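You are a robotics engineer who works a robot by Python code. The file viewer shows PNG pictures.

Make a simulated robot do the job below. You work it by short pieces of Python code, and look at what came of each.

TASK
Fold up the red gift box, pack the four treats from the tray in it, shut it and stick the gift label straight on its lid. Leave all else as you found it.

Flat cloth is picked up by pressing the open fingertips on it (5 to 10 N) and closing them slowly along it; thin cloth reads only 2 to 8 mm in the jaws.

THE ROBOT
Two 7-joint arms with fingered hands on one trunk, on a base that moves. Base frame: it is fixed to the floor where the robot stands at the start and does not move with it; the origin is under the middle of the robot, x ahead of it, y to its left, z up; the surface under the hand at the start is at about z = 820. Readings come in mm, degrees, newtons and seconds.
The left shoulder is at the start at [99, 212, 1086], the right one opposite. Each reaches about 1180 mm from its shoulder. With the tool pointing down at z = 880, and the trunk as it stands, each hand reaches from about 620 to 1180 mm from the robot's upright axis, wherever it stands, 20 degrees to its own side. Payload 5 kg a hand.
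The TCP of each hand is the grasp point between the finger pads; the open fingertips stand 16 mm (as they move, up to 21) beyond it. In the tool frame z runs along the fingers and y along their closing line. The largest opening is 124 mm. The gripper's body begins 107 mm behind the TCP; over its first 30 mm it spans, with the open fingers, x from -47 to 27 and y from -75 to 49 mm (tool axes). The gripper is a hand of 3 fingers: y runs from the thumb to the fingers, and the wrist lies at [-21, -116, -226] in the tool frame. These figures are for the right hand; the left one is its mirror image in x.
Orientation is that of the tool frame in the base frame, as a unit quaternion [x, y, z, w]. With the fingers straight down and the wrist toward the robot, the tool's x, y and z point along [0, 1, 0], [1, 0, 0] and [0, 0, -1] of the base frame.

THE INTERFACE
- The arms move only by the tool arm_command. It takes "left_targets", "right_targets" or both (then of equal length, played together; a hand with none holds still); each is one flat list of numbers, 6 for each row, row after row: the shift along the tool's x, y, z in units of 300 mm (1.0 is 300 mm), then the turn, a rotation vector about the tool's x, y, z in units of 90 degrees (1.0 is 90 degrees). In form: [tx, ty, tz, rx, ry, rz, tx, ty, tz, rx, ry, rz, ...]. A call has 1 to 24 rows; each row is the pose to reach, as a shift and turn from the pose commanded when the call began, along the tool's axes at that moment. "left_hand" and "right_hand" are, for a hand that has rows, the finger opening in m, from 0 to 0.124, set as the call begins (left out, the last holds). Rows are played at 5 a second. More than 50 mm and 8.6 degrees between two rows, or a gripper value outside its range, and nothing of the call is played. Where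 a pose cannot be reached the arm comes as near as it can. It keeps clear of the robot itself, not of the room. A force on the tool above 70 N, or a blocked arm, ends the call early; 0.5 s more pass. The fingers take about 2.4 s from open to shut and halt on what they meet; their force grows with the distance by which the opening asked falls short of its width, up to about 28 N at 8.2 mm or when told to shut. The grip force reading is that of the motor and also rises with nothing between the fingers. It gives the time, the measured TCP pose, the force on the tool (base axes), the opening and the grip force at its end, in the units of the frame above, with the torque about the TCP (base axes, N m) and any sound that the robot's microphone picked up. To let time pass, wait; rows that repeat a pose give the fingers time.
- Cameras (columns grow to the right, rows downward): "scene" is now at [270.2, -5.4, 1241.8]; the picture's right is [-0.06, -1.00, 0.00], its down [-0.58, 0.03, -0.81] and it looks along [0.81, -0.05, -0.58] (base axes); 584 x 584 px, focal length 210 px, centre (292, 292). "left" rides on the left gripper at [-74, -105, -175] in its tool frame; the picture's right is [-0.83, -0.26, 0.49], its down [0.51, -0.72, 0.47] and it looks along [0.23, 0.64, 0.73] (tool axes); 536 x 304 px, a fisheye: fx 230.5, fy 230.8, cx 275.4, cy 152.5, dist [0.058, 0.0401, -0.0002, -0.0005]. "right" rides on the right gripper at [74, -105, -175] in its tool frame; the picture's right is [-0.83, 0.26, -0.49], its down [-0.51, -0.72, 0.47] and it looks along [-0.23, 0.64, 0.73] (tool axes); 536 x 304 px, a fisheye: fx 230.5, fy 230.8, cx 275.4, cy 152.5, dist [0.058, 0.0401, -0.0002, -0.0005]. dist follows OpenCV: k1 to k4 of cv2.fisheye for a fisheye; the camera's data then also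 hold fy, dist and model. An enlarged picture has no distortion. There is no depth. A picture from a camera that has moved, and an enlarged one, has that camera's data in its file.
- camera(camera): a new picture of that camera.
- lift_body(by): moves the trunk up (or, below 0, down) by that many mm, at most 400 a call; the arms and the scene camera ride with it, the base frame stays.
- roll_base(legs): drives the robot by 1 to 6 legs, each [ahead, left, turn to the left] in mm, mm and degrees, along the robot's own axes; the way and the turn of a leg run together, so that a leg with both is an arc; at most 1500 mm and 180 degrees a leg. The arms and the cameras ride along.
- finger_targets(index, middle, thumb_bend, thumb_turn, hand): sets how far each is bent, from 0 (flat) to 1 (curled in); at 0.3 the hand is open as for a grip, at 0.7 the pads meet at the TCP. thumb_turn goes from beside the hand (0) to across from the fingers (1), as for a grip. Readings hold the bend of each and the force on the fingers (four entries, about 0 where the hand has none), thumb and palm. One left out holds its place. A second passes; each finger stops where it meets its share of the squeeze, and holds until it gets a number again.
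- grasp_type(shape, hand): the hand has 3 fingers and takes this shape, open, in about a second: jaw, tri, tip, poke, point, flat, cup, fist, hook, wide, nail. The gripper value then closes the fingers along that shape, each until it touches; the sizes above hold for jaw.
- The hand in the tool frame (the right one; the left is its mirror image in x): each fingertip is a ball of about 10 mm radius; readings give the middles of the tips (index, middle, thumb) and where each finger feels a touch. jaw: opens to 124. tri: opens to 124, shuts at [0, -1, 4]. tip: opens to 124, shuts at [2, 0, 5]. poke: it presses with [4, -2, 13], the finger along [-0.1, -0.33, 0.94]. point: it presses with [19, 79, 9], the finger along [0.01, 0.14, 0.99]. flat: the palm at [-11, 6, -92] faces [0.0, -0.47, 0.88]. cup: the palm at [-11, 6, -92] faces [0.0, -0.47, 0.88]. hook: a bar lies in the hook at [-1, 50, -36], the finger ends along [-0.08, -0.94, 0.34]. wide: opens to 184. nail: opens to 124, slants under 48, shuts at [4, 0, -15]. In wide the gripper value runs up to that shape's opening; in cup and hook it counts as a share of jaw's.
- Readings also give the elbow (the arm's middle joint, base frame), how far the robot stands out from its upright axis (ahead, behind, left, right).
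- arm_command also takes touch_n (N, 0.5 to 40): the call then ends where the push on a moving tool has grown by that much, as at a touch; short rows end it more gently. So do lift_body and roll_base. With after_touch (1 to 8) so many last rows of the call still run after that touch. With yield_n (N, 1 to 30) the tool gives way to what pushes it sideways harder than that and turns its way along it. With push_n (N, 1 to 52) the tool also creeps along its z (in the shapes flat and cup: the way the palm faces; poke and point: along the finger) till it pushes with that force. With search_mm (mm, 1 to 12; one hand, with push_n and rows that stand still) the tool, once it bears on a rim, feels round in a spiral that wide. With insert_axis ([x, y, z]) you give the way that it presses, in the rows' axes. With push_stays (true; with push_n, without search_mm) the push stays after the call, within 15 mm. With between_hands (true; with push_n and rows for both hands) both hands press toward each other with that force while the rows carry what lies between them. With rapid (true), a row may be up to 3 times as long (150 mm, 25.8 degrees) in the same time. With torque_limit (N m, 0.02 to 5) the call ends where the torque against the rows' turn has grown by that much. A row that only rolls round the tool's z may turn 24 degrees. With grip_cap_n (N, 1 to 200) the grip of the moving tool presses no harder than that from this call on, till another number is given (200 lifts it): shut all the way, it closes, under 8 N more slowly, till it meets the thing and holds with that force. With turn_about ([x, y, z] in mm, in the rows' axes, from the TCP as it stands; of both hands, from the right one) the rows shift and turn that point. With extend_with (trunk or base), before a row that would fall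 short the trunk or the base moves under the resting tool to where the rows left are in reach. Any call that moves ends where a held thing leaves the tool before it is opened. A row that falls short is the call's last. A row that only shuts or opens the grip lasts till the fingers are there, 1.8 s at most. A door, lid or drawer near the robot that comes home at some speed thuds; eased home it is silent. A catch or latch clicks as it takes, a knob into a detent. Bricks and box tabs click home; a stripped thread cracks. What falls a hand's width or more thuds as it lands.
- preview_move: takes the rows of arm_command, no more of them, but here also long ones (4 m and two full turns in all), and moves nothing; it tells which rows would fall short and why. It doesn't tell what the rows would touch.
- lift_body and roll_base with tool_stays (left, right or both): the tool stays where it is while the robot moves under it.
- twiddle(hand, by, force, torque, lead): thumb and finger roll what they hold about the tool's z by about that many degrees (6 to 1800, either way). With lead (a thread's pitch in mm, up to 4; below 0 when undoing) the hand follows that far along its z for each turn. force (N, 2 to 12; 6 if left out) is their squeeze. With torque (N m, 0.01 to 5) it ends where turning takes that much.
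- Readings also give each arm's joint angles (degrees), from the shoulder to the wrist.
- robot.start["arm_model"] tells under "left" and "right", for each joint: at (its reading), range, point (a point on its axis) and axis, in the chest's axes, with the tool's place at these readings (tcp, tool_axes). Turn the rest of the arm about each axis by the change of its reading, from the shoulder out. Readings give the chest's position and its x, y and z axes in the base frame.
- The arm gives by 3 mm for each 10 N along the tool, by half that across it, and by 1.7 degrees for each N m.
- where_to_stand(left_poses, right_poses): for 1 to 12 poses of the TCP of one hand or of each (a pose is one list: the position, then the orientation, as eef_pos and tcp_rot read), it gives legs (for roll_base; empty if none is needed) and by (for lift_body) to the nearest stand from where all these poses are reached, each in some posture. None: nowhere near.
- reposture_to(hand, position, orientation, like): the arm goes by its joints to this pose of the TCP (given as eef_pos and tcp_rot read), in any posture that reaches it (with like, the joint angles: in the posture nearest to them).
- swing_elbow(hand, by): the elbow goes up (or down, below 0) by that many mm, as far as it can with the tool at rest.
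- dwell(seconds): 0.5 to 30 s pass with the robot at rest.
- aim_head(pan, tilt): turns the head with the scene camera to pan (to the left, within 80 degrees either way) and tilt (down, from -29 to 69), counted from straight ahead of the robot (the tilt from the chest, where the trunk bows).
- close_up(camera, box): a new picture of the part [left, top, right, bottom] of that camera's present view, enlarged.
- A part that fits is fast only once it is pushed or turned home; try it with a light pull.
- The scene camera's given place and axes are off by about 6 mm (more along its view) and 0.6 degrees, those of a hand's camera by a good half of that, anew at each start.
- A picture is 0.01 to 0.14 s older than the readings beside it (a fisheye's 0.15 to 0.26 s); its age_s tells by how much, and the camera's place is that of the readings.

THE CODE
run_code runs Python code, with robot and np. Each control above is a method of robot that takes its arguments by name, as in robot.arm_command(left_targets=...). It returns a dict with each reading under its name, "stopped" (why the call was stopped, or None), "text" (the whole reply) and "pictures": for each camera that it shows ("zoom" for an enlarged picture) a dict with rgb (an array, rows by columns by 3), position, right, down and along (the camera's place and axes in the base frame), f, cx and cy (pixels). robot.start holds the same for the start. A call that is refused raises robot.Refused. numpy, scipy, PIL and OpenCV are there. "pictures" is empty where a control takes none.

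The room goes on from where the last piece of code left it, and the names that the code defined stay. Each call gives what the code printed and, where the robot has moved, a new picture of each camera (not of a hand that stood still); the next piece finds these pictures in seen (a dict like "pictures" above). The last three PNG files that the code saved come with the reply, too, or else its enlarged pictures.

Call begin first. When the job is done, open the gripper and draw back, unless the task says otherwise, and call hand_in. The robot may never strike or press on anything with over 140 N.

Request:
begin()

```text
The code runs in /workdir/runs/start0.
time: 0.0
left_eef_pos: [807.3, 207.2, 1106.0]
left_tcp_rot: [0.707, 0.707, -0.001, 0.0]
left_ft_force: [0.0, -0.6, -0.7]
left_wrist_torque: [0.05, -0.03, 0.04]
left_gripper_width: 123.8
left_gripper_force: 0.0
left_shape: jaw
left_bend: [0.3, 0.3, 0.3, 0.97]
left_finger forces: [0.0, 0.0, 0.0, 0.0, 0.0, 0.0]
left_fingertips: [[-9.1, 70.8, 3.9], [16.7, 71.0, 5.6], [-0.1, -72.2, 1.8]]
left_joint angles: [113.1, 36.8, -38.8, 101.2, 53.6, -109.2, 40.2]
left_elbow: [492.1, 478.8, 1023.8]
right_eef_pos: [675.3, -348.0, 1021.1]
right_tcp_rot: [0.707, 0.707, 0.0, 0.0]
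right_ft_force: [-0.3, 0.0, 0.5]
right_wrist_torque: [-0.03, -0.01, 0.04]
right_gripper_width: 123.7
right_gripper_force: 0.0
right_shape: jaw
right_bend: [0.3, 0.3, 0.3, 0.97]
right_finger forces: [0.0, 0.1, 0.1, 0.0, 0.0, 0.0]
right_fingertips: [[9.2, 70.9, 4.4], [-16.0, 71.8, 4.7], [0.5, -71.5, 1.9]]
right_joint angles: [94.1, 63.4, -28.0, 121.7, -113.7, 98.8, -139.0]
right_elbow: [310.9, -632.6, 991.0]
trunk travel left (down, up): [-275.0, 288.0]
robot x, y, heading: [0.6, 0.1, -0.2]
stands out: [902.0, 297.0, 577.0, 728.0]
chest position: [83.3, -0.7, 1098.5]
chest axes: [[0.8074, 0.0, -0.59], [0.0, 1.0, 0.0], [0.59, 0.0, 0.8074]]
head pan, tilt: [-3.4, 35.6]
at 0 s; pictures: scene, right, left
```

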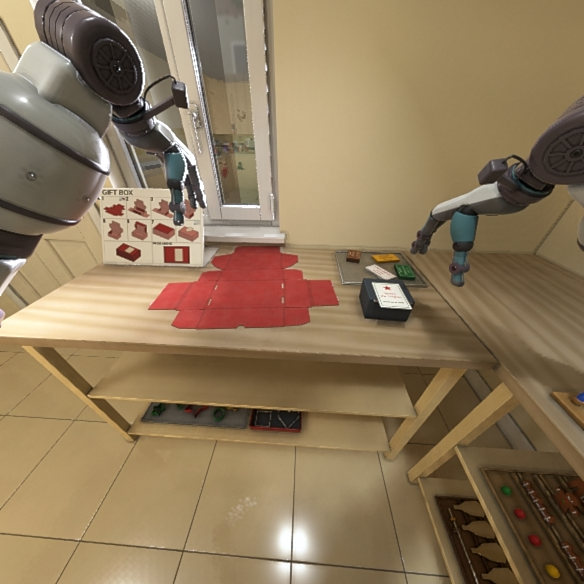

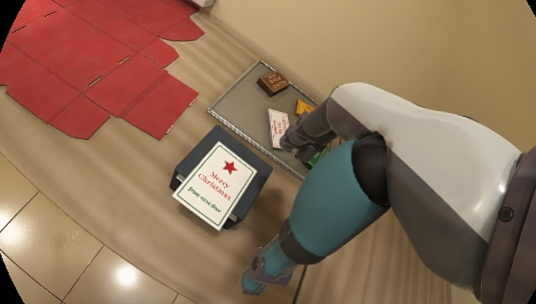

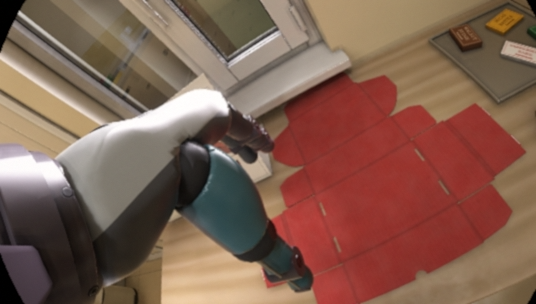

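```python
from PIL import Image
r=robot.close_up(camera="scene", box=[95,180,215,275])
Image.fromarray(r['pictures']['zoom']['rgb']).save('a.png')
print(r['text'])
r=robot.close_up(camera="scene", box=[140,230,350,345])
Image.fromarray(r['pictures']['zoom']['rgb']).save('b.png')
r=robot.close_up(camera="scene", box=[325,235,445,335])
Image.fromarray(r['pictures']['zoom']['rgb']).save('c.png')
print(robot.start.keys())
print(robot.start['arm_model'])
```

```text
4.87 times; it has an f, cx and cy of its own
dict_keys(['stopped', 'text', 'time', 'left_eef_pos', 'left_tcp_rot', 'left_ft_force', 'left_wrist_torque', 'left_gripper_width', 'left_gripper_force', 'left_shape', 'left_bend', 'left_finger forces', 'left_fingertips', 'left_joint angles', 'left_elbow', 'right_eef_pos', 'right_tcp_rot', 'right_ft_force', 'right_wrist_torque', 'right_gripper_width', 'right_gripper_force', 'right_shape', 'right_bend', 'right_finger forces', 'right_fingertips', 'right_joint angles', 'right_elbow', 'trunk travel left (down, up)', 'robot x, y, heading', 'stands out', 'chest position', 'chest axes', 'head pan, tilt', 'pictures', 'arm_model'])
{'left': {'at': [113.09, 36.8, -38.81, 101.24, 53.6, -109.17, 40.2], 'range': [[-66.0, 170.0], [-23.0, 147.0], [-147.0, 147.0], [2.0, 144.0], [-164.0, 164.0], [-115.0, 115.0], [-172.0, 172.0]], 'point': [[20.0, 127.9, 0.0], [20.0, 211.7, 0.0], [125.7, 297.7, 45.1], [373.8, 480.3, 181.3], [385.2, 411.8, 309.5], [353.8, 229.0, 545.6], [406.4, 229.0, 529.6]], 'axis': [[0.0, -1.0, 0.0], [-0.3922, 0.0, 0.9199], [-0.7365, -0.5991, -0.314], [0.6752, -0.6239, -0.3934], [0.1046, 0.609, -0.7862], [-0.1871, -0.7644, -0.617], [-0.957, -0.0001, 0.2902]], 'slides': [False, False, False, False, False, False, False], 'tcp': [580.3, 207.6, 431.7], 'tool_axes': [[-0.0003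, 1.0, -0.0009], [0.8077, 0.0008, 0.5896], [0.5896, -0.0005, -0.8077]]}, 'right': {'at': [94.07, 63.43, -28.02, 121.65, -113.68, 98.8, -139.03], 'range': [[-66.0, 170.0], [-23.0, 147.0], [-147.0, 147.0], [2.0, 144.0], [-164.0, 164.0], [-115.0, 115.0], [-172.0, 172.0]], 'point': [[20.0, -128.0, 0.0], [20.0, -211.7, 0.0], [84.0, -340.1, 4.5], [246.2, -632.1, 47.9], [276.4, -563.9, 173.1], [297.2, -369.2, 400.8], [349.8, -369.2, 384.9]], 'axis': [[0.0, -1.0, 0.0], [0.0709, 0.0, -0.9975], [0.4461, -0.8944, 0.0317], [-0.8209, -0.3948, 0.4126], [0.0694, 0.6482, 0.7583], [-0.1894, 0.7549, -0.6279], [0.9573, -0.0003, -0.2891]], 'slides': [False, False, False, False, False, False, False], 'tcp': [523.8, -347.9, 287.2], 'tool_axes': [[0.0002, 1.0, -0.0003], [0.807, 0.0, 0.5905], [0.5905, -0.0004, -0.807]]}}
at 0 s; pictures: a.png, b.png, c.png
```

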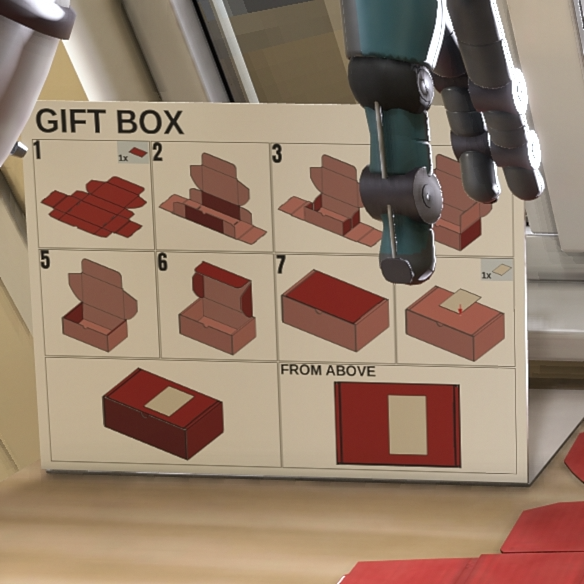

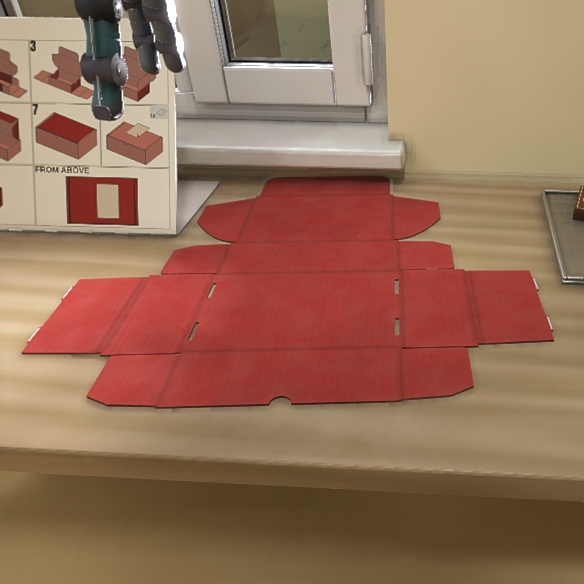

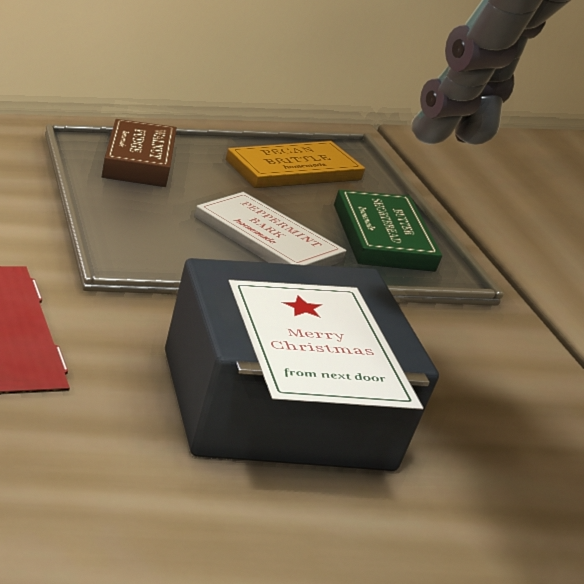

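```python
import cv2
from scipy.spatial.transform import Rotation as Rot, Slerp
np.set_printoptions(precision=1, suppress=True, linewidth=150)
def zoom(cam, box, fn=None):
    r=robot.close_up(camera=cam, box=[int(b) for b in box])
    p=r['pictures']['zoom']
    if fn: Image.fromarray(p['rgb']).save(fn)
    return p
p=zoom('scene',[100,194,156,250],'a.png')
print({k:v for k,v in p.items() if k!='rgb'})
print({k:v for k,v in robot.start['pictures']['left'].items() if k!='rgb'})
p=zoom('scene',[150,194,206,250],'b.png')
p=zoom('scene',[150,230,206,270],'c.png')
```

```text
{'position': array([ 270.2,   -5.4, 1241.8]), 'right': array([-0.1, -1. ,  0. ]), 'down': array([-0.6,  0. , -0.8]), 'along': array([ 0.8, -0. , -0.6]), 'f': 2185.5, 'cx': 2002.3, 'cy': 1022.0, 'age_s': 0.054}
{'position': array([ 701.7,  134.8, 1277.8]), 'right': array([-0.3, -0.8, -0.5]), 'down': array([-0.7,  0.5, -0.5]), 'along': array([ 0.6,  0.2, -0.7]), 'f': 230.5, 'cx': 275.4, 'cy': 152.5, 'fy': 230.8, 'dist': array([ 0.1,  0. , -0. , -0. ]), 'model': 'fisheye', 'age_s': 0.225}
at 0 s; pictures: a.png, b.png, c.png
```

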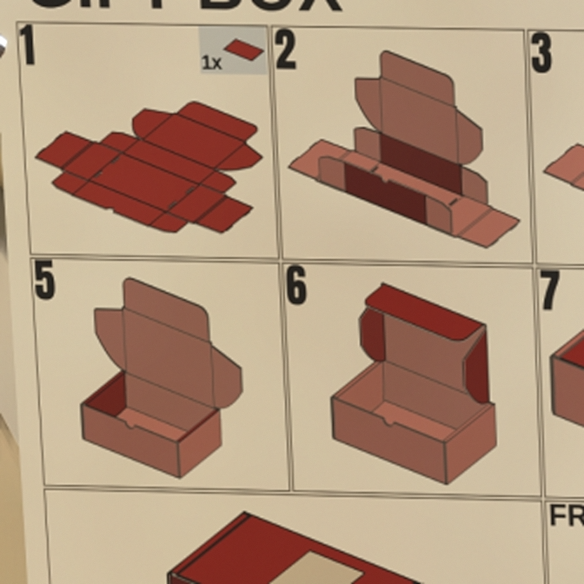

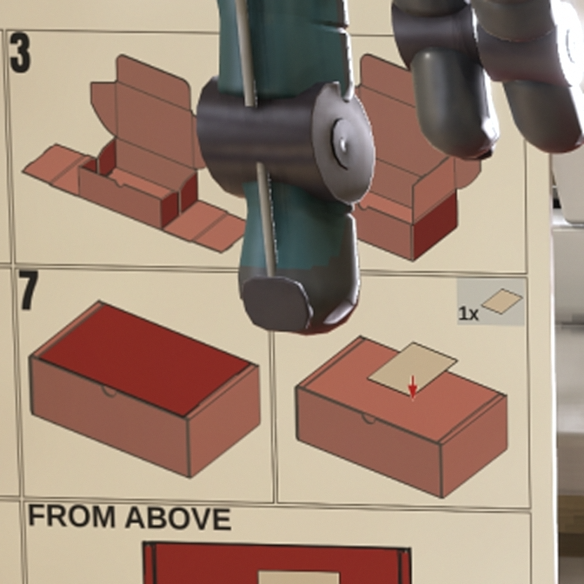

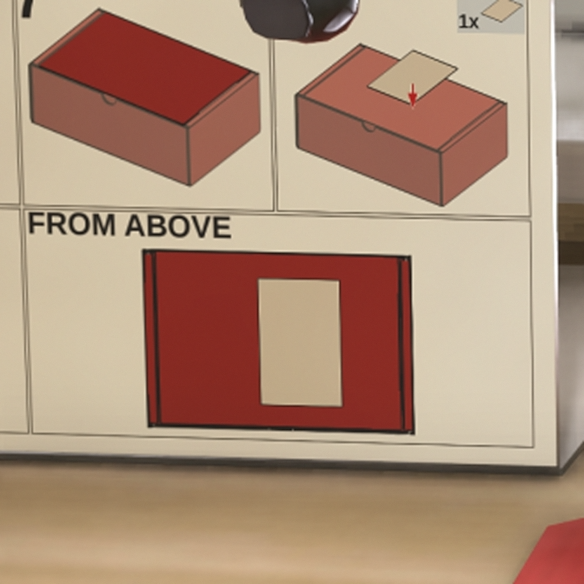

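```python
def proj(p,P):
    P=np.atleast_2d(np.asarray(P,float))-p['position']
    x=P@p['right'];y=P@p['down'];z=P@p['along']
    if p.get('model')=='fisheye':
        r=np.hypot(x,y);th=np.arctan2(r,z);k=p['dist']
        td=th*(1+k[0]*th**2+k[1]*th**4+k[2]*th**6+k[3]*th**8)
        s=td/np.maximum(r,1e-9)
        return np.stack([p['f']*x*s+p['cx'],p.get('fy',p['f'])*y*s+p['cy']],1)
    return np.stack([p['f']*x/z+p['cx'],p['f']*y/z+p['cy']],1)
def ray(p,uv):
    u,v=uv
    x=(u-p['cx'])/p['f'];y=(v-p['cy'])/p.get('fy',p['f'])
    if p.get('model')=='fisheye':
        td=np.hypot(x,y);th=td;k=p['dist']
        for i in range(30):
            f=th*(1+k[0]*th**2+k[1]*th**4+k[2]*th**6+k[3]*th**8)-td
            df=1+3*k[0]*th**2+5*k[1]*th**4+7*k[2]*th**6+9*k[3]*th**8
            th-=f/df
        s=np.sin(th)/max(td,1e-9)
        d=x*s*p['right']+y*s*p['down']+np.cos(th)*p['along']
    else:
        d=x*p['right']+y*p['down']+p['along']
    return d/np.linalg.norm(d)
def hit(p,uv,z):
    d=ray(p,uv);return p['position']+d*(z-p['position'][2])/d[2]
def tri(obs):
    A=np.zeros((3,3));b=np.zeros(3)
    for p,uv in obs:
        d=ray(p,uv);M=np.eye(3)-np.outer(d,d);A+=M;b+=M@p['position']
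    X=np.linalg.solve(A,b)
    res=[np.linalg.norm(np.cross(X-p['position'],ray(p,uv))) for p,uv in obs]
    return X,np.array(res)
def ortho(p,x0,x1,y0,y1,z,s=1.5,grid=50,fn=None):
    # image: up=+x, left=+y
    H=int((x1-x0)*s);W=int((y1-y0)*s)
    vv,uu=np.mgrid[0:H,0:W]
    P=np.stack([x1-vv/s,y1-uu/s,np.full(vv.shape,z,float)],-1).reshape(-1,3)
    q=proj(p,P).reshape(H,W,2).astype(np.float32)
    im=cv2.remap(p['rgb'],q[...,0],q[...,1],cv2.INTER_CUBIC)
    if grid:
        ov=im.copy()
        for x in range(int(np.ceil(x0/grid)*grid),int(x1)+1,grid):
            v=int(round((x1-x)*s));cv2.line(ov,(0,v),(W,v),(0,255,255),1);cv2.putText(im,str(x),(2,v-2),0,0.4,(255,255,255),1);cv2.putText(ov,str(x),(2,v-2),0,0.4,(255,255,255),1)
        for y in range(int(np.ceil(y0/grid)*grid),int(y1)+1,grid):
            u=int(round((y1-y)*s));cv2.line(ov,(u,0),(u,H),(0,255,255),1);cv2.putText(im,str(y),(u+2,12),0,0.4,(255,255,255),1);cv2.putText(ov,str(y),(u+2,12),0,0.4,(255,255,255),1)
        im=cv2.addWeighted(im,0.75,ov,0.25,0)
    if fn: Image.fromarray(im).save(fn)
    return im
p0=zoom('scene',[140,190,350,400])
ortho(p0,550,1080,-220,380,820,1.6,fn='a.png');
p1=zoom('scene',[320,230,440,350])
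ortho(p1,550,1080,-520,-120,820,1.8,fn='b.png');
ortho(robot.start['pictures']['left'],550,1080,-220,380,820,1.6,fn='c.png');
```

```text
at 0 s; pictures: a.png, b.png, c.png
```

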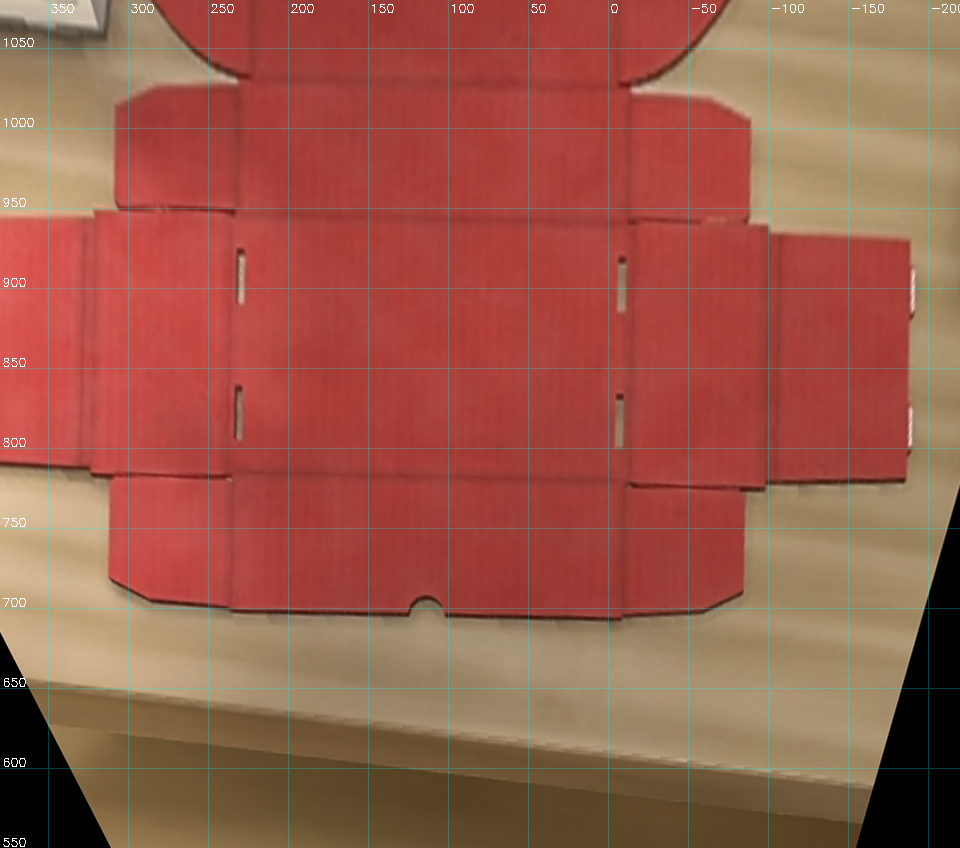

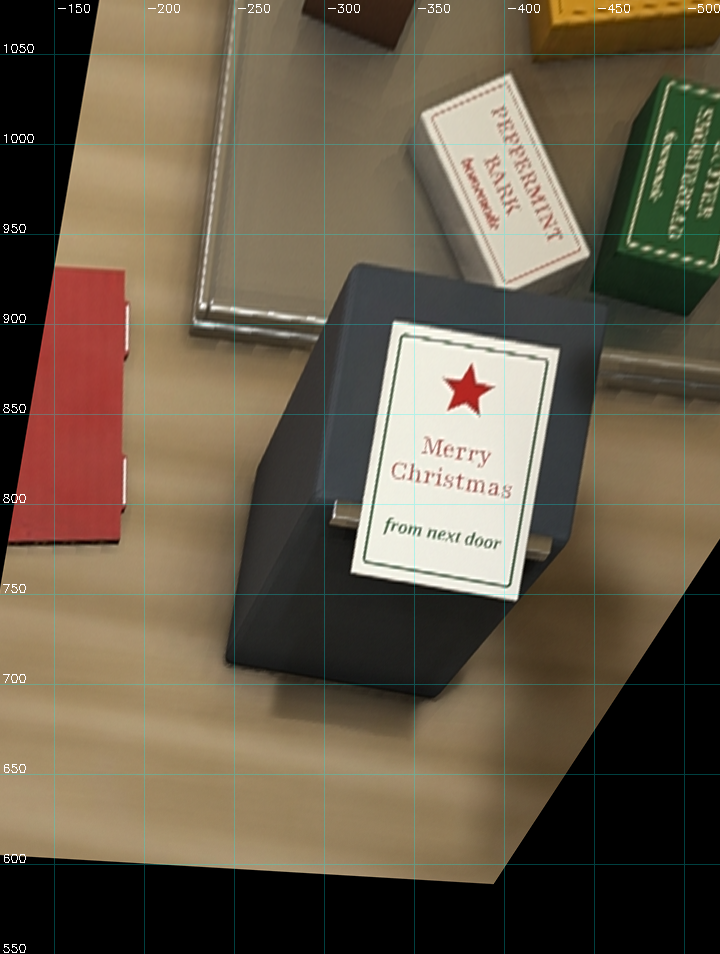

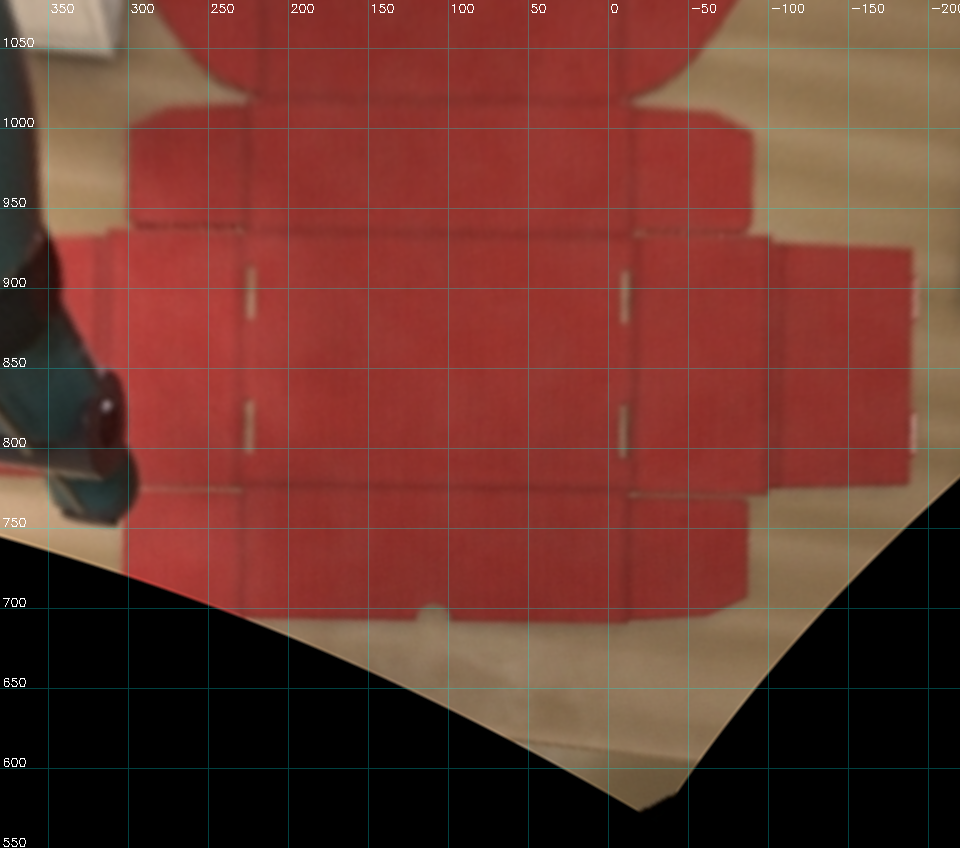

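```python
p0=zoom('scene',[100,150,360,410])
ortho(p0,550,1400,-300,650,820,1.05,fn='a.png');
p2=zoom('scene',[200,232,320,290])
Image.fromarray(p2['rgb']).save('b.png')
ortho(robot.start['pictures']['left'],900,1400,-220,380,820,1.6,fn='c.png');
```

```text
at 0 s; pictures: a.png, b.png, c.png
```

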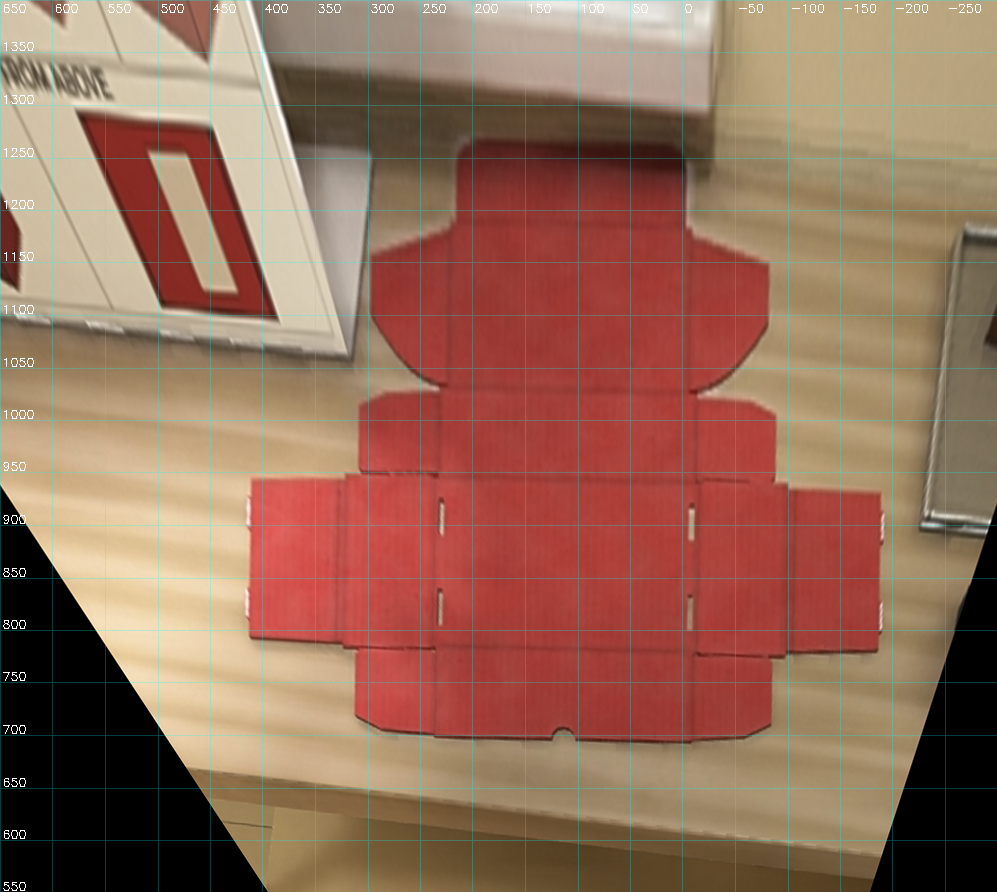

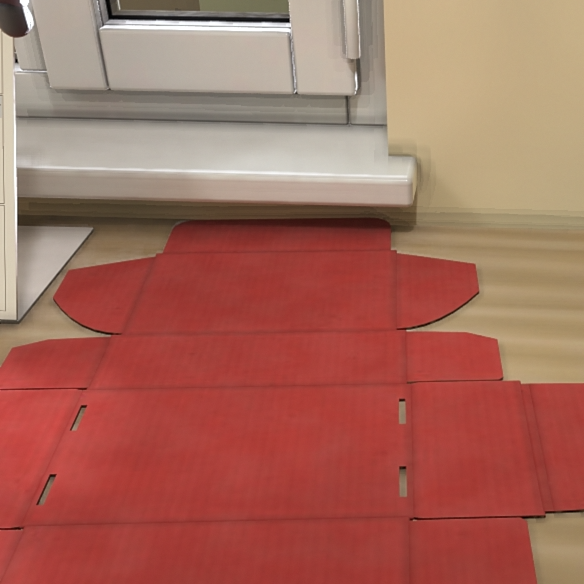

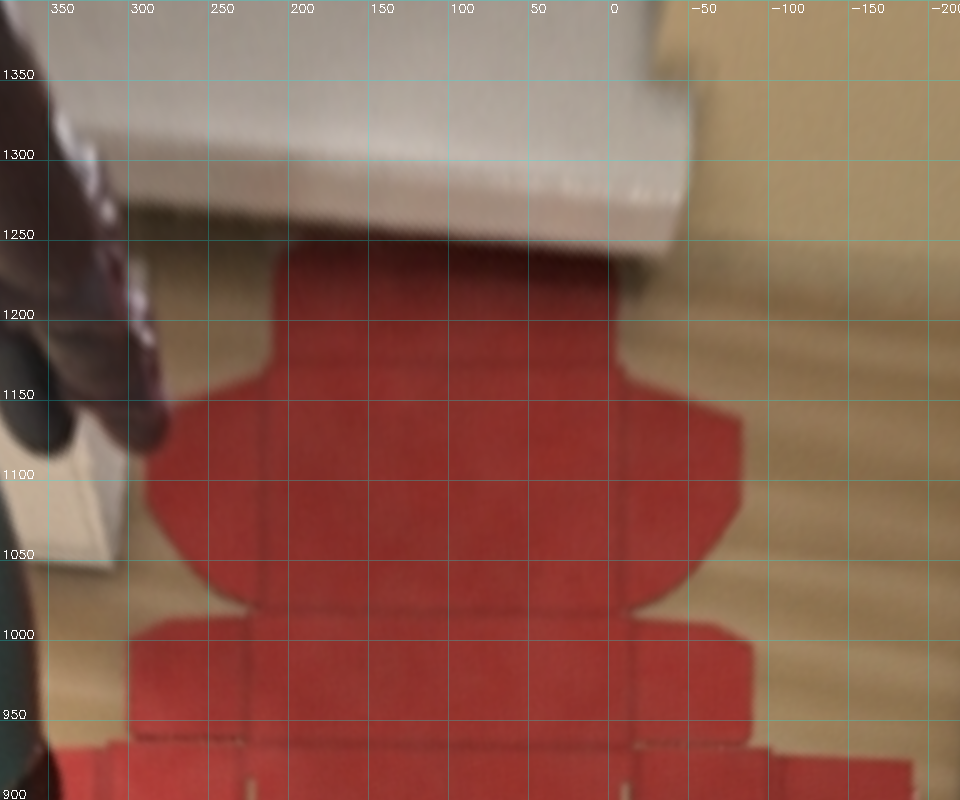

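```python
S=dict(robot.start)
def upd(r):
    global S
    for k,v in r.items():
        if k!='pictures': S[k]=v
    return r
def pose(h): return np.array(S[h+'_eef_pos'],float), Rot.from_quat(S[h+'_tcp_rot'])
R0=Rot.from_matrix(np.array([[0,1,0],[1,0,0],[0,0,-1]],float).T)
def ori(yaw=0,pitch=0,roll=0):
    # yaw about base z; pitch>0: fingers point forward (away from wrist side); roll>0: fingers point to the left
    return Rot.from_euler('z',yaw,degrees=True)*Rot.from_euler('x',roll,degrees=True)*Rot.from_euler('y',-pitch,degrees=True)*R0
def tips(h):
    p,R=pose(h);return p+R.apply(np.array(S[h+'_fingertips'],float))
def st(h=None):
    for k in ([h] if h else ['left','right']):
        p,R=pose(k);M=R.as_matrix()
        print(k,'pos',p,'z',np.round(M[:,2],2).tolist(),'y',np.round(M[:,1],2).tolist(),'F',S[k+'_ft_force'],'w',S[k+'_gripper_width'],'ff',S[k+'_finger forces'])
def _interp(ways,step,astep):
    # ways: dict hand -> list of (pos,R), the same length each
    cur={h:pose(h) for h in ways};out={h:[] for h in ways}
    n=len(next(iter(ways.values())))
    for i in range(n):
        k=1
        for h in ways:
            p,R=ways[h][i];p=np.array(p,float)
            k=max(k,int(np.ceil(np.linalg.norm(p-cur[h][0])/step-1e-6)),int(np.ceil(np.degrees((cur[h][1].inv()*R).magnitude())/astep-1e-6)))
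        for h in ways:
            p,R=ways[h][i];p=np.array(p,float);rv=(cur[h][1].inv()*R).as_rotvec()
            for j in range(1,k+1):
                out[h].append((cur[h][0]+(p-cur[h][0])*j/k,cur[h][1]*Rot.from_rotvec(rv*j/k)))
            cur[h]=(p,R)
    return out
def _rows(base,lst):
    o=[]
    for p,R in lst:
        o+=list(base[1].inv().apply(p-base[0])/300)+list((base[1].inv()*R).as_rotvec()/(np.pi/2))
    return [float(x) for x in o]
def go(left=None,right=None,step=35,astep=7,hold=0,quiet=False,lw=None,rw=None,**kw):
    ways={}
    for h,w in (('left',left),('right',right)):
        if w is None: continue
        if isinstance(w,tuple): w=[w]
        ways[h]=[(np.array(p,float),R if R is not None else pose(h)[1]) for p,R in w]
    out=_interp(ways,step,astep)
    for h in out: out[h]+= [out[h][-1]]*hold
    base={h:pose(h) for h in ways};n=len(next(iter(out.values())))
    r=None
    for i in range(0,n,24):
        a=dict(kw)
        for h in out:
            a[h+'_targets']=_rows(base[h],out[h][i:i+24]);base[h]=out[h][i:i+24][-1]
        if lw is not None: a['left_hand']=lw/1000
        if rw is not None: a['right_hand']=rw/1000
        r=upd(robot.arm_command(**a))
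        if r['stopped']:
            print('STOPPED',r['stopped']);break
    for ln in r['text'].split('\n'):
        if any(w in ln.lower() for w in ('sound','heard','click','short','thud','note')): print('  >>',ln)
    for h in ways:
        e=np.linalg.norm(pose(h)[0]-out[h][-1][0]);ea=np.degrees((pose(h)[1].inv()*out[h][-1][1]).magnitude())
        if not quiet: st(h)
        if (e>4 or ea>2.5) and not r['stopped'] and 'push_n' not in kw: print('  OFF',h,round(e,1),round(ea,1))
    return r
def mv(h,w,**kw): return go(**{h:w},**kw)
def rel(h,d,**kw):
    p,R=pose(h);return mv(h,(p+np.array(d,float),R),**kw)
def prev(h,w):
    if isinstance(w,tuple): w=[w]
    r=robot.preview_move(**{h+'_targets':_rows(pose(h),[(np.array(p,float),R) for p,R in w])})
    print(r['text']);return r
def shape(h,s): return upd(robot.grasp_type(shape=s,hand=h))
def grip(h,w,n=2,**kw):
    a={h+'_targets':[0.0]*6*n,h+'_hand':w/1000};a.update(kw)
    return upd(robot.arm_command(**a))
def cam(c): return robot.camera(camera=c)['pictures'][c]
def save(im,fn): Image.fromarray(im['rgb'] if isinstance(im,dict) else im).save(fn)
def look(P,half=150,c='scene',fn=None):
    p=cam(c);uv=proj(p,P)[0];d=np.dot(np.array(P)-p['position'],p['along']) if c=='scene' else np.linalg.norm(np.array(P)-p['position'])
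    hw=max(half*p['f']/d,12);H,W=p['rgb'].shape[:2]
    hh=hw if c=='scene' else hw*H/W
    b=[max(0,uv[0]-hw),max(0,uv[1]-hh),min(W,uv[0]+hw),min(H,uv[1]+hh)]
    return zoom(c,b,fn)
r=shape('right','nail');print(r['text'])
r=grip('right',45);print(S['right_fingertips'],S['right_bend'])
look(pose('right')[0]+[0,0,50],130,fn='a.png')
look(pose('right')[0],70,'right',fn='b.png')
r=shape('left','point');print(S['left_fingertips'],S['left_bend'])
look(pose('left')[0]+[0,0,50],150,fn='c.png');
```

```text
time: 0.9
left_eef_pos: [807.3, 207.1, 1105.9]
left_tcp_rot: [0.707, 0.707, -0.001, 0.0]
left_ft_force: [-0.6, 0.2, 0.2]
left_wrist_torque: [0.01, 0.02, 0.0]
left_gripper_width: 123.8
left_gripper_force: 0.0
left_shape: jaw
left_bend: [0.3, 0.3, 0.3, 0.97]
left_finger forces: [0.0, 0.0, 0.0, 0.0, 0.0, 0.1]
left_fingertips: [[-9.1, 70.8, 3.9], [16.7, 71.0, 5.6], [-0.1, -72.2, 1.8]]
left_joint angles: [113.1, 36.8, -38.8, 101.2, 53.6, -109.2, 40.2]
left_elbow: [492.1, 478.8, 1023.8]
right_eef_pos: [675.3, -348.0, 1021.2]
right_tcp_rot: [0.707, 0.707, 0.0, 0.0]
right_ft_force: [-0.4, 0.7, 0.0]
right_wrist_torque: [0.01, 0.0, 0.01]
right_gripper_width: 119.1
right_gripper_force: 0.0
right_shape: nail
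right_bend: [0.32, 0.9, 0.3, 0.97]
right_finger forces: [0.0, 0.0, 0.1, 0.0, 0.0, 0.0]
right_fingertips: [[0.8, 66.4, 4.6], [-12.0, -4.1, -51.4], [0.5, -71.5, 1.9]]
right_joint angles: [94.1, 63.4, -28.0, 121.7, -113.7, 98.8, -139.0]
right_elbow: [310.9, -632.6, 991.0]
trunk travel left (down, up): [-275.0, 288.0]
robot x, y, heading: [0.6, 0.1, -0.2]
stands out: [902.0, 297.0, 577.0, 728.0]
chest position: [83.3, -0.7, 1098.5]
chest axes: [[0.8074, 0.0, -0.59], [0.0, 1.0, 0.0], [0.59, 0.0, 0.8074]]
head pan, tilt: [-3.4, 35.6]
[[4.5, 32.1, -14.0], [-13.2, -5.3, -57.1], [3.0, -33.3, -16.2]] [0.65, 0.93, 0.46, 1.0]
[[-18.9, 79.0, -1.0], [14.4, -10.8, -63.3], [-23.8, 39.5, -32.4]] [0.27, 0.96, 1.0, 0.66]
at 5 s; pictures: scene, right, left, a.png, b.png, c.png
```

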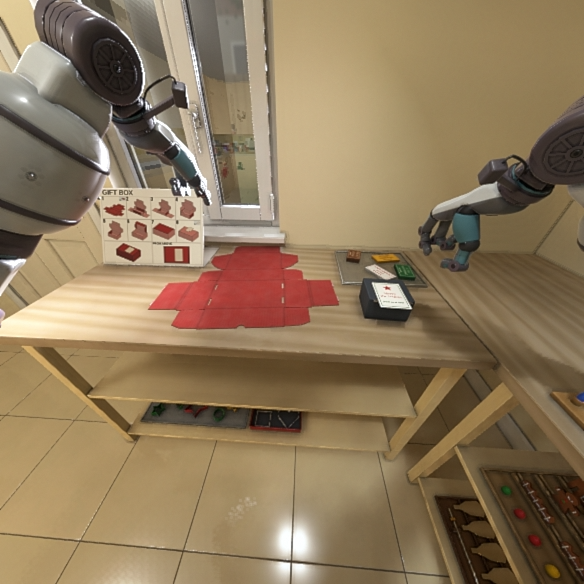

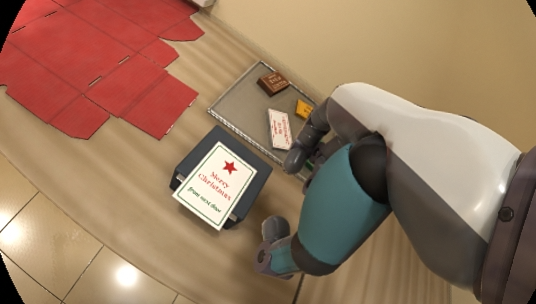

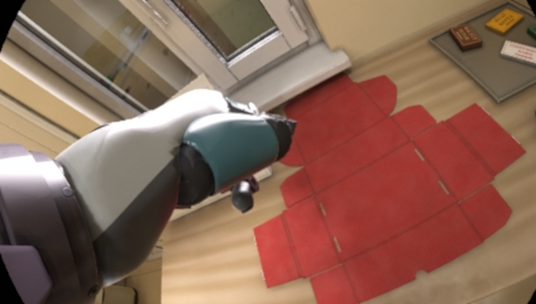

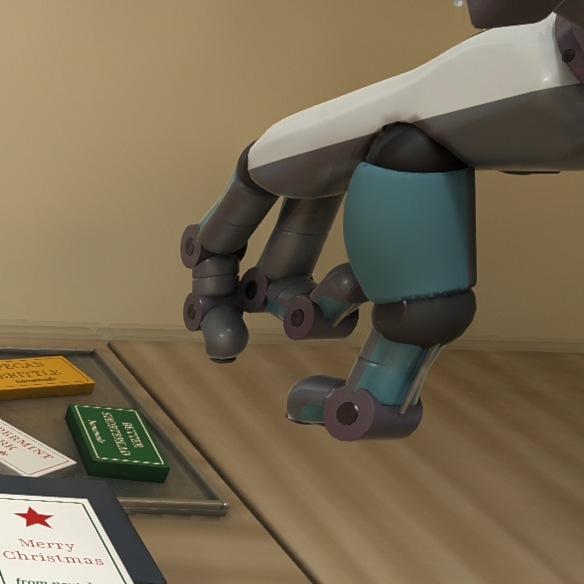

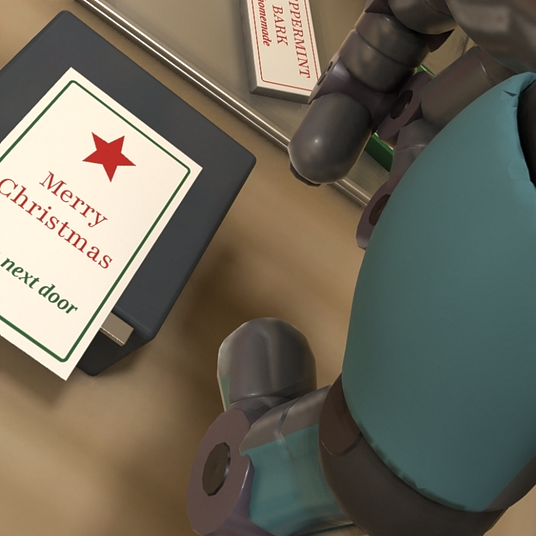

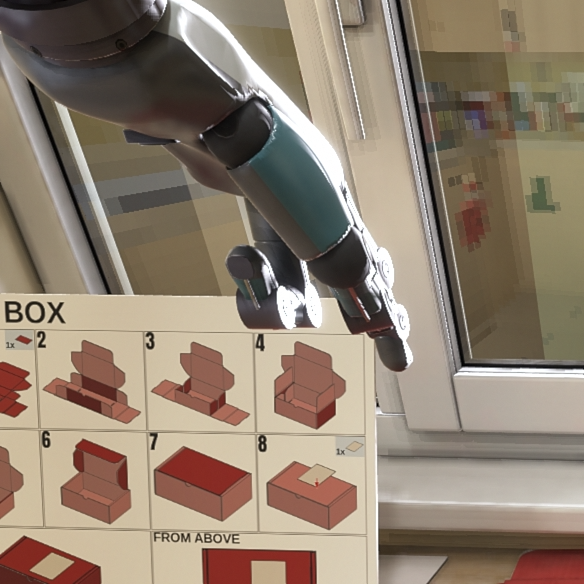

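```python
prev('right',((640,-100,1020),ori(70)))
prev('right',((640,-100,1020),ori(90)))
r=go(right=((640,-100,1020),ori(70)))
print(S['right_joint angles'],S['right_elbow'])
look(pose('right')[0]+[0,0,50],130,fn='a.png')
look(pose('right')[0]+[0,0,10],55,fn='b.png');
```

```text
right hand would fall short: row 1 (row 1: joint 7 at its end (1 is at the shoulder); short by 57.0 mm and 16.0 degrees; another posture of the arm reaches the last pose; with extend_with the robot looks for a place from which the rows are in reach)
right fingertips at the last pose, as now bent (base frame): [[647.0, -68.0, 1034.0], [651.0, -108.0, 1077.0], [625.0, -131.0, 1036.0]]
right hand would fall short: row 1 (row 1: joint 7 at its end (1 is at the shoulder); short by 117.0 mm and 43.0 degrees; another posture of the arm reaches the last pose; with extend_with the robot looks for a place from which the rows are in reach)
right fingertips at the last pose, as now bent (base frame): [[636.0, -67.0, 1034.0], [653.0, -104.0, 1077.0], [637.0, -134.0, 1036.0]]
  >> right hand out of reach, approached as far as the arm can: row 8 (row 8: joint 7 at its end (1 is at the shoulder); short by 6.0 mm and 2.0 degrees)
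right pos [ 648.8 -155.4 1019.6] z [-0.0, -0.0, -1.0] y [0.59, 0.81, -0.0] F [0.2, -0.4, 0.2] w 44.6 ff [0.0, 0.0, 0.0, 0.1, 0.0, 0.0]
  OFF right 56.1 16.1
[109.9, 54.8, -48.0, 119.7, -89.4, 82.7, -172.2] [388.8, -586.9, 1025.9]
at 8 s; pictures: scene, right, a.png, b.png
```

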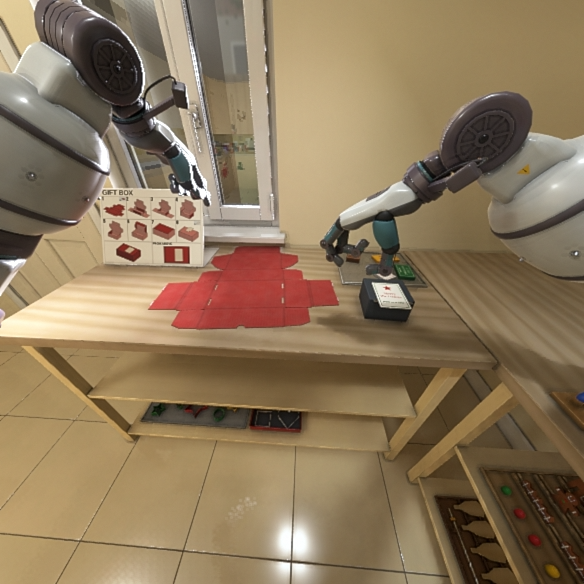

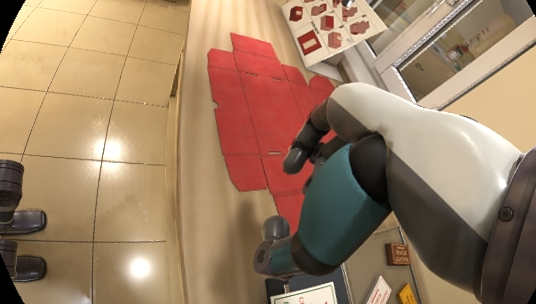

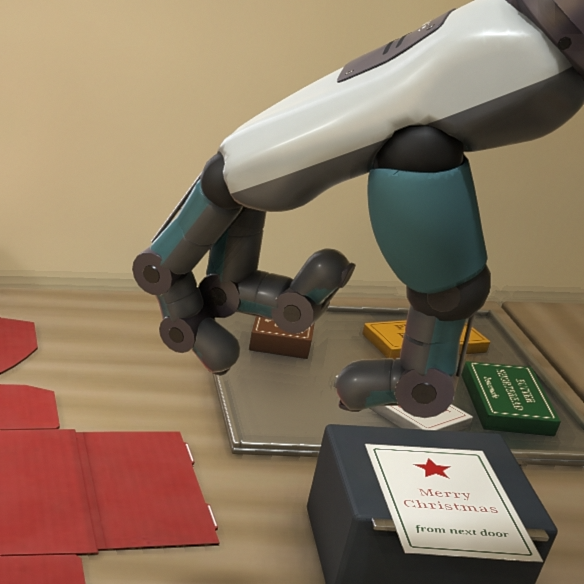

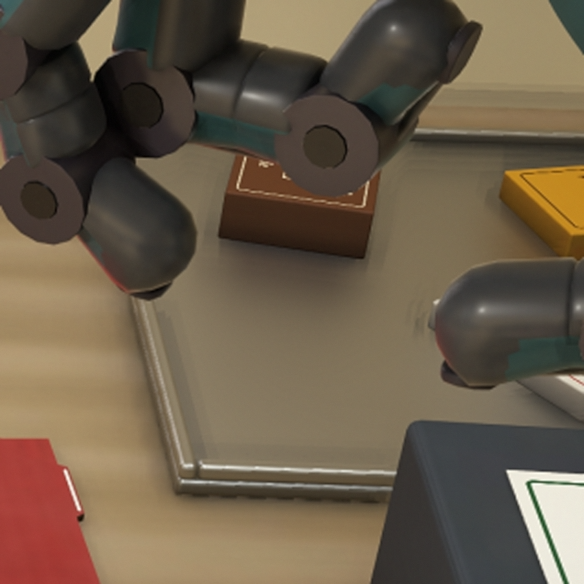

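```python
AM=robot.start['arm_model']
def chest():
    return np.array(S['chest position'],float),np.array(S['chest axes'],float).T
def fk(h,q,ch=None):
    m=AM[h];Rm=np.eye(3);t=np.zeros(3);pts=[]
    for i in range(7):
        a=np.array(m['axis'][i]);pt=np.array(m['point'][i]);pts.append(Rm@pt+t)
        Ri=Rot.from_rotvec(a/np.linalg.norm(a)*np.radians(q[i]-m['at'][i])).as_matrix()
        t=Rm@(pt-Ri@pt)+t;Rm=Rm@Ri
    cp,cR=ch or chest()
    p=cR@(Rm@np.array(m['tcp'])+t)+cp
    R=Rot.from_matrix(cR@Rm@np.array(m['tool_axes']).T)
    return p,R,np.array([cR@x+cp for x in pts])
from scipy.optimize import least_squares
def ik(h,p,R,q0,ch=None,margin=3,w=0.02):
    rg=np.array(AM[h]['range']);lo=rg[:,0]+margin;hi=rg[:,1]-margin
    q0=np.clip(np.array(q0,float),lo+.01,hi-.01)
    def f(q):
        a,b,_=fk(h,q,ch);return np.r_[a-p,np.degrees((b*R.inv()).as_rotvec())*4,w*(q-q0)]
    s=least_squares(f,q0,bounds=(lo,hi),max_nfev=60)
    e=f(s.x);return s.x,np.linalg.norm(e[:3]),np.linalg.norm(e[3:6])/4
for h in ('left','right'):
    a,b,pts=fk(h,S[h+'_joint angles']);print(a,pose(h)[0],np.degrees((b*pose(h)[1].inv()).magnitude()));print(pts)
for s in ('poke','point','jaw'):
    shape('right',s)
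    if s=='jaw': grip('right',0,n=3)
    print(s,S['right_fingertips'],S['right_bend'])
    look(pose('right')[0]+[0,0,50],150,fn=s+'.png')
```

```text
[ 806.3  206.3 1105.6] [ 807.3  207.1 1106. ] 0.17647982384608318
[[  99.3  127.1 1087. ]
 [  99.3  210.9 1087. ]
 [ 211.3  296.9 1061.1]
 [ 492.   479.5 1024.9]
 [ 576.7  410.9 1121.7]
 [ 690.2  227.9 1330.9]
 [ 723.4  227.9 1287.1]]
[ 648.4 -156.8 1021.2] [ 648.8 -155.4 1019.6] 0.28028165178320735
[[  99.3 -128.8 1087. ]
 [  99.3 -212.5 1087. ]
 [ 178.7 -329.8 1063.8]
 [ 391.7 -588.1 1026.8]
 [ 478.5 -496.2 1099.4]
 [ 597.  -262.9 1246.7]
 [ 616.5 -236.2 1202.8]]
poke [[4.0, 5.6, 5.1], [-13.0, -3.9, -50.8], [13.8, 0.0, -43.7]] [0.7, 0.9, 1.0, 0.93]
point [[19.6, 79.2, -0.7], [-13.5, -8.4, -66.9], [24.0, 40.9, -33.1]] [0.27, 0.99, 0.95, 0.58]
jaw [[7.1, 4.8, 4.4], [-14.5, 2.3, 3.0], [-1.2, -5.8, 2.4]] [0.71, 0.72, 0.72, 1.0]
at 18 s; pictures: scene, right, poke.png, point.png, jaw.png
```

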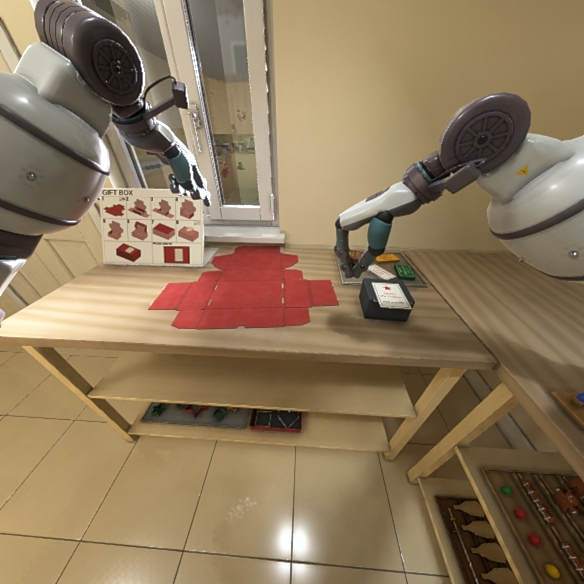

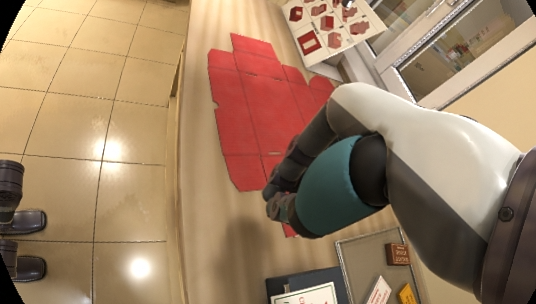

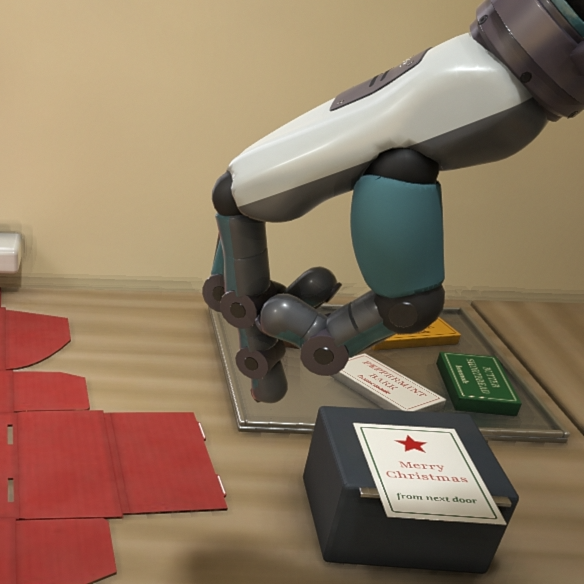

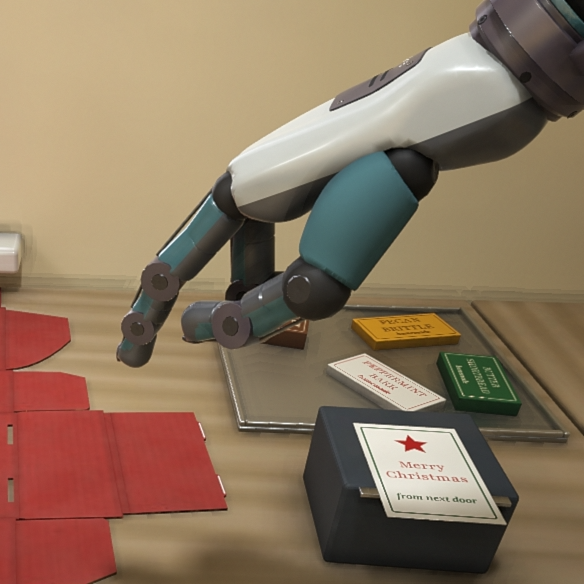

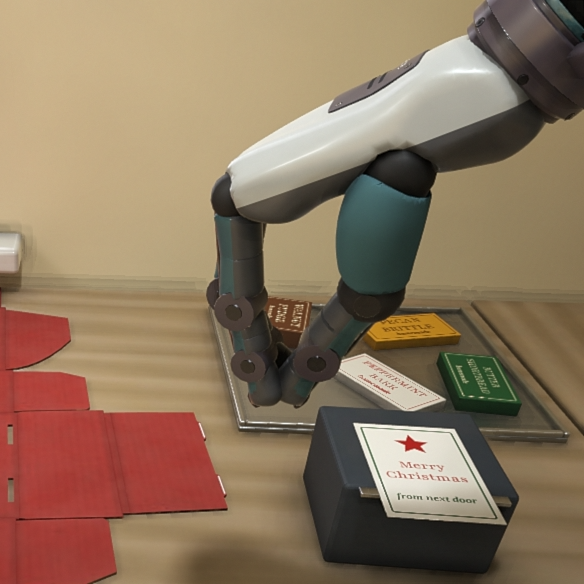

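```python
r=go(right=((760,-280,1130),ori(30)))
q,e1,e2=ik('right',np.array([760,-280,1130.]),ori(30),[105,45,-39,105,65,-100,30]);print(q,e1,e2)
try:
    r=upd(robot.reposture_to(hand='right',position=[760,-280,1130],orientation=list(ori(30).as_quat()),like=[float(x) for x in q]))
    print(r['text'])
except robot.Refused as e: print('refused',e)
```

```text
right pos [ 759.3 -278.5 1126.6] z [-0.0, 0.01, -1.0] y [0.87, 0.5, 0.0] F [0.2, -0.2, 0.3] w 0.1 ff [0.1, 0.0, 0.0, 0.0, 0.1, 0.0]
[ 111.4   46.7  -32.4   99.8   76.1 -101.4   11. ] 0.001330073300017588 0.0006736563208284643
time: 27.8
left_eef_pos: [807.2, 207.1, 1106.2]
left_tcp_rot: [0.707, 0.707, -0.001, 0.0]
left_ft_force: [0.0, -0.6, 0.2]
left_wrist_torque: [-0.03, 0.02, -0.01]
left_gripper_width: 0.0
left_gripper_force: 0.0
left_shape: point
left_bend: [0.28, 1.0, 1.0, 0.86]
left_finger forces: [0.1, 0.1, 0.1, 0.1, 0.0, 0.1]
left_fingertips: [[-18.4, 76.7, 0.0], [14.7, -8.8, -69.0], [-22.4, 36.3, -31.3]]
left_joint angles: [113.5, 36.6, -38.6, 101.1, 53.6, -109.5, 40.1]
left_elbow: [492.9, 481.7, 1021.4]
right_eef_pos: [759.5, -280.1, 1129.4]
right_tcp_rot: [0.5, 0.866, 0.002, 0.001]
right_ft_force: [-0.4, -0.3, -0.1]
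right_wrist_torque: [-0.01, -0.01, -0.01]
right_gripper_width: 0.1
right_gripper_force: 28.2
right_shape: jaw
right_bend: [0.71, 0.72, 0.72, 1.0]
right_finger forces: [0.0, 0.0, 0.0, 0.1, 0.1, 0.1]
right_fingertips: [[7.1, 4.8, 4.4], [-14.5, 2.3, 3.0], [-0.7, -5.2, 1.6]]
right_joint angles: [140.4, 59.7, -74.8, 99.9, 94.2, -79.1, 12.9]
right_elbow: [361.8, -607.5, 1160.1]
trunk travel left (down, up): [-275.0, 288.0]
robot x, y, heading: [0.6, 0.1, -0.2]
stands out: [895.0, 298.0, 576.0, 694.0]
chest position: [84.6, -0.4, 1095.0]
chest axes: [[0.8057, 0.0, -0.5924], [0.0, 1.0, 0.0001], [0.5924, -0.0001, 0.8057]]
head pan, tilt: [-3.4, 35.6]
at 28 s; pictures: scene, right
```

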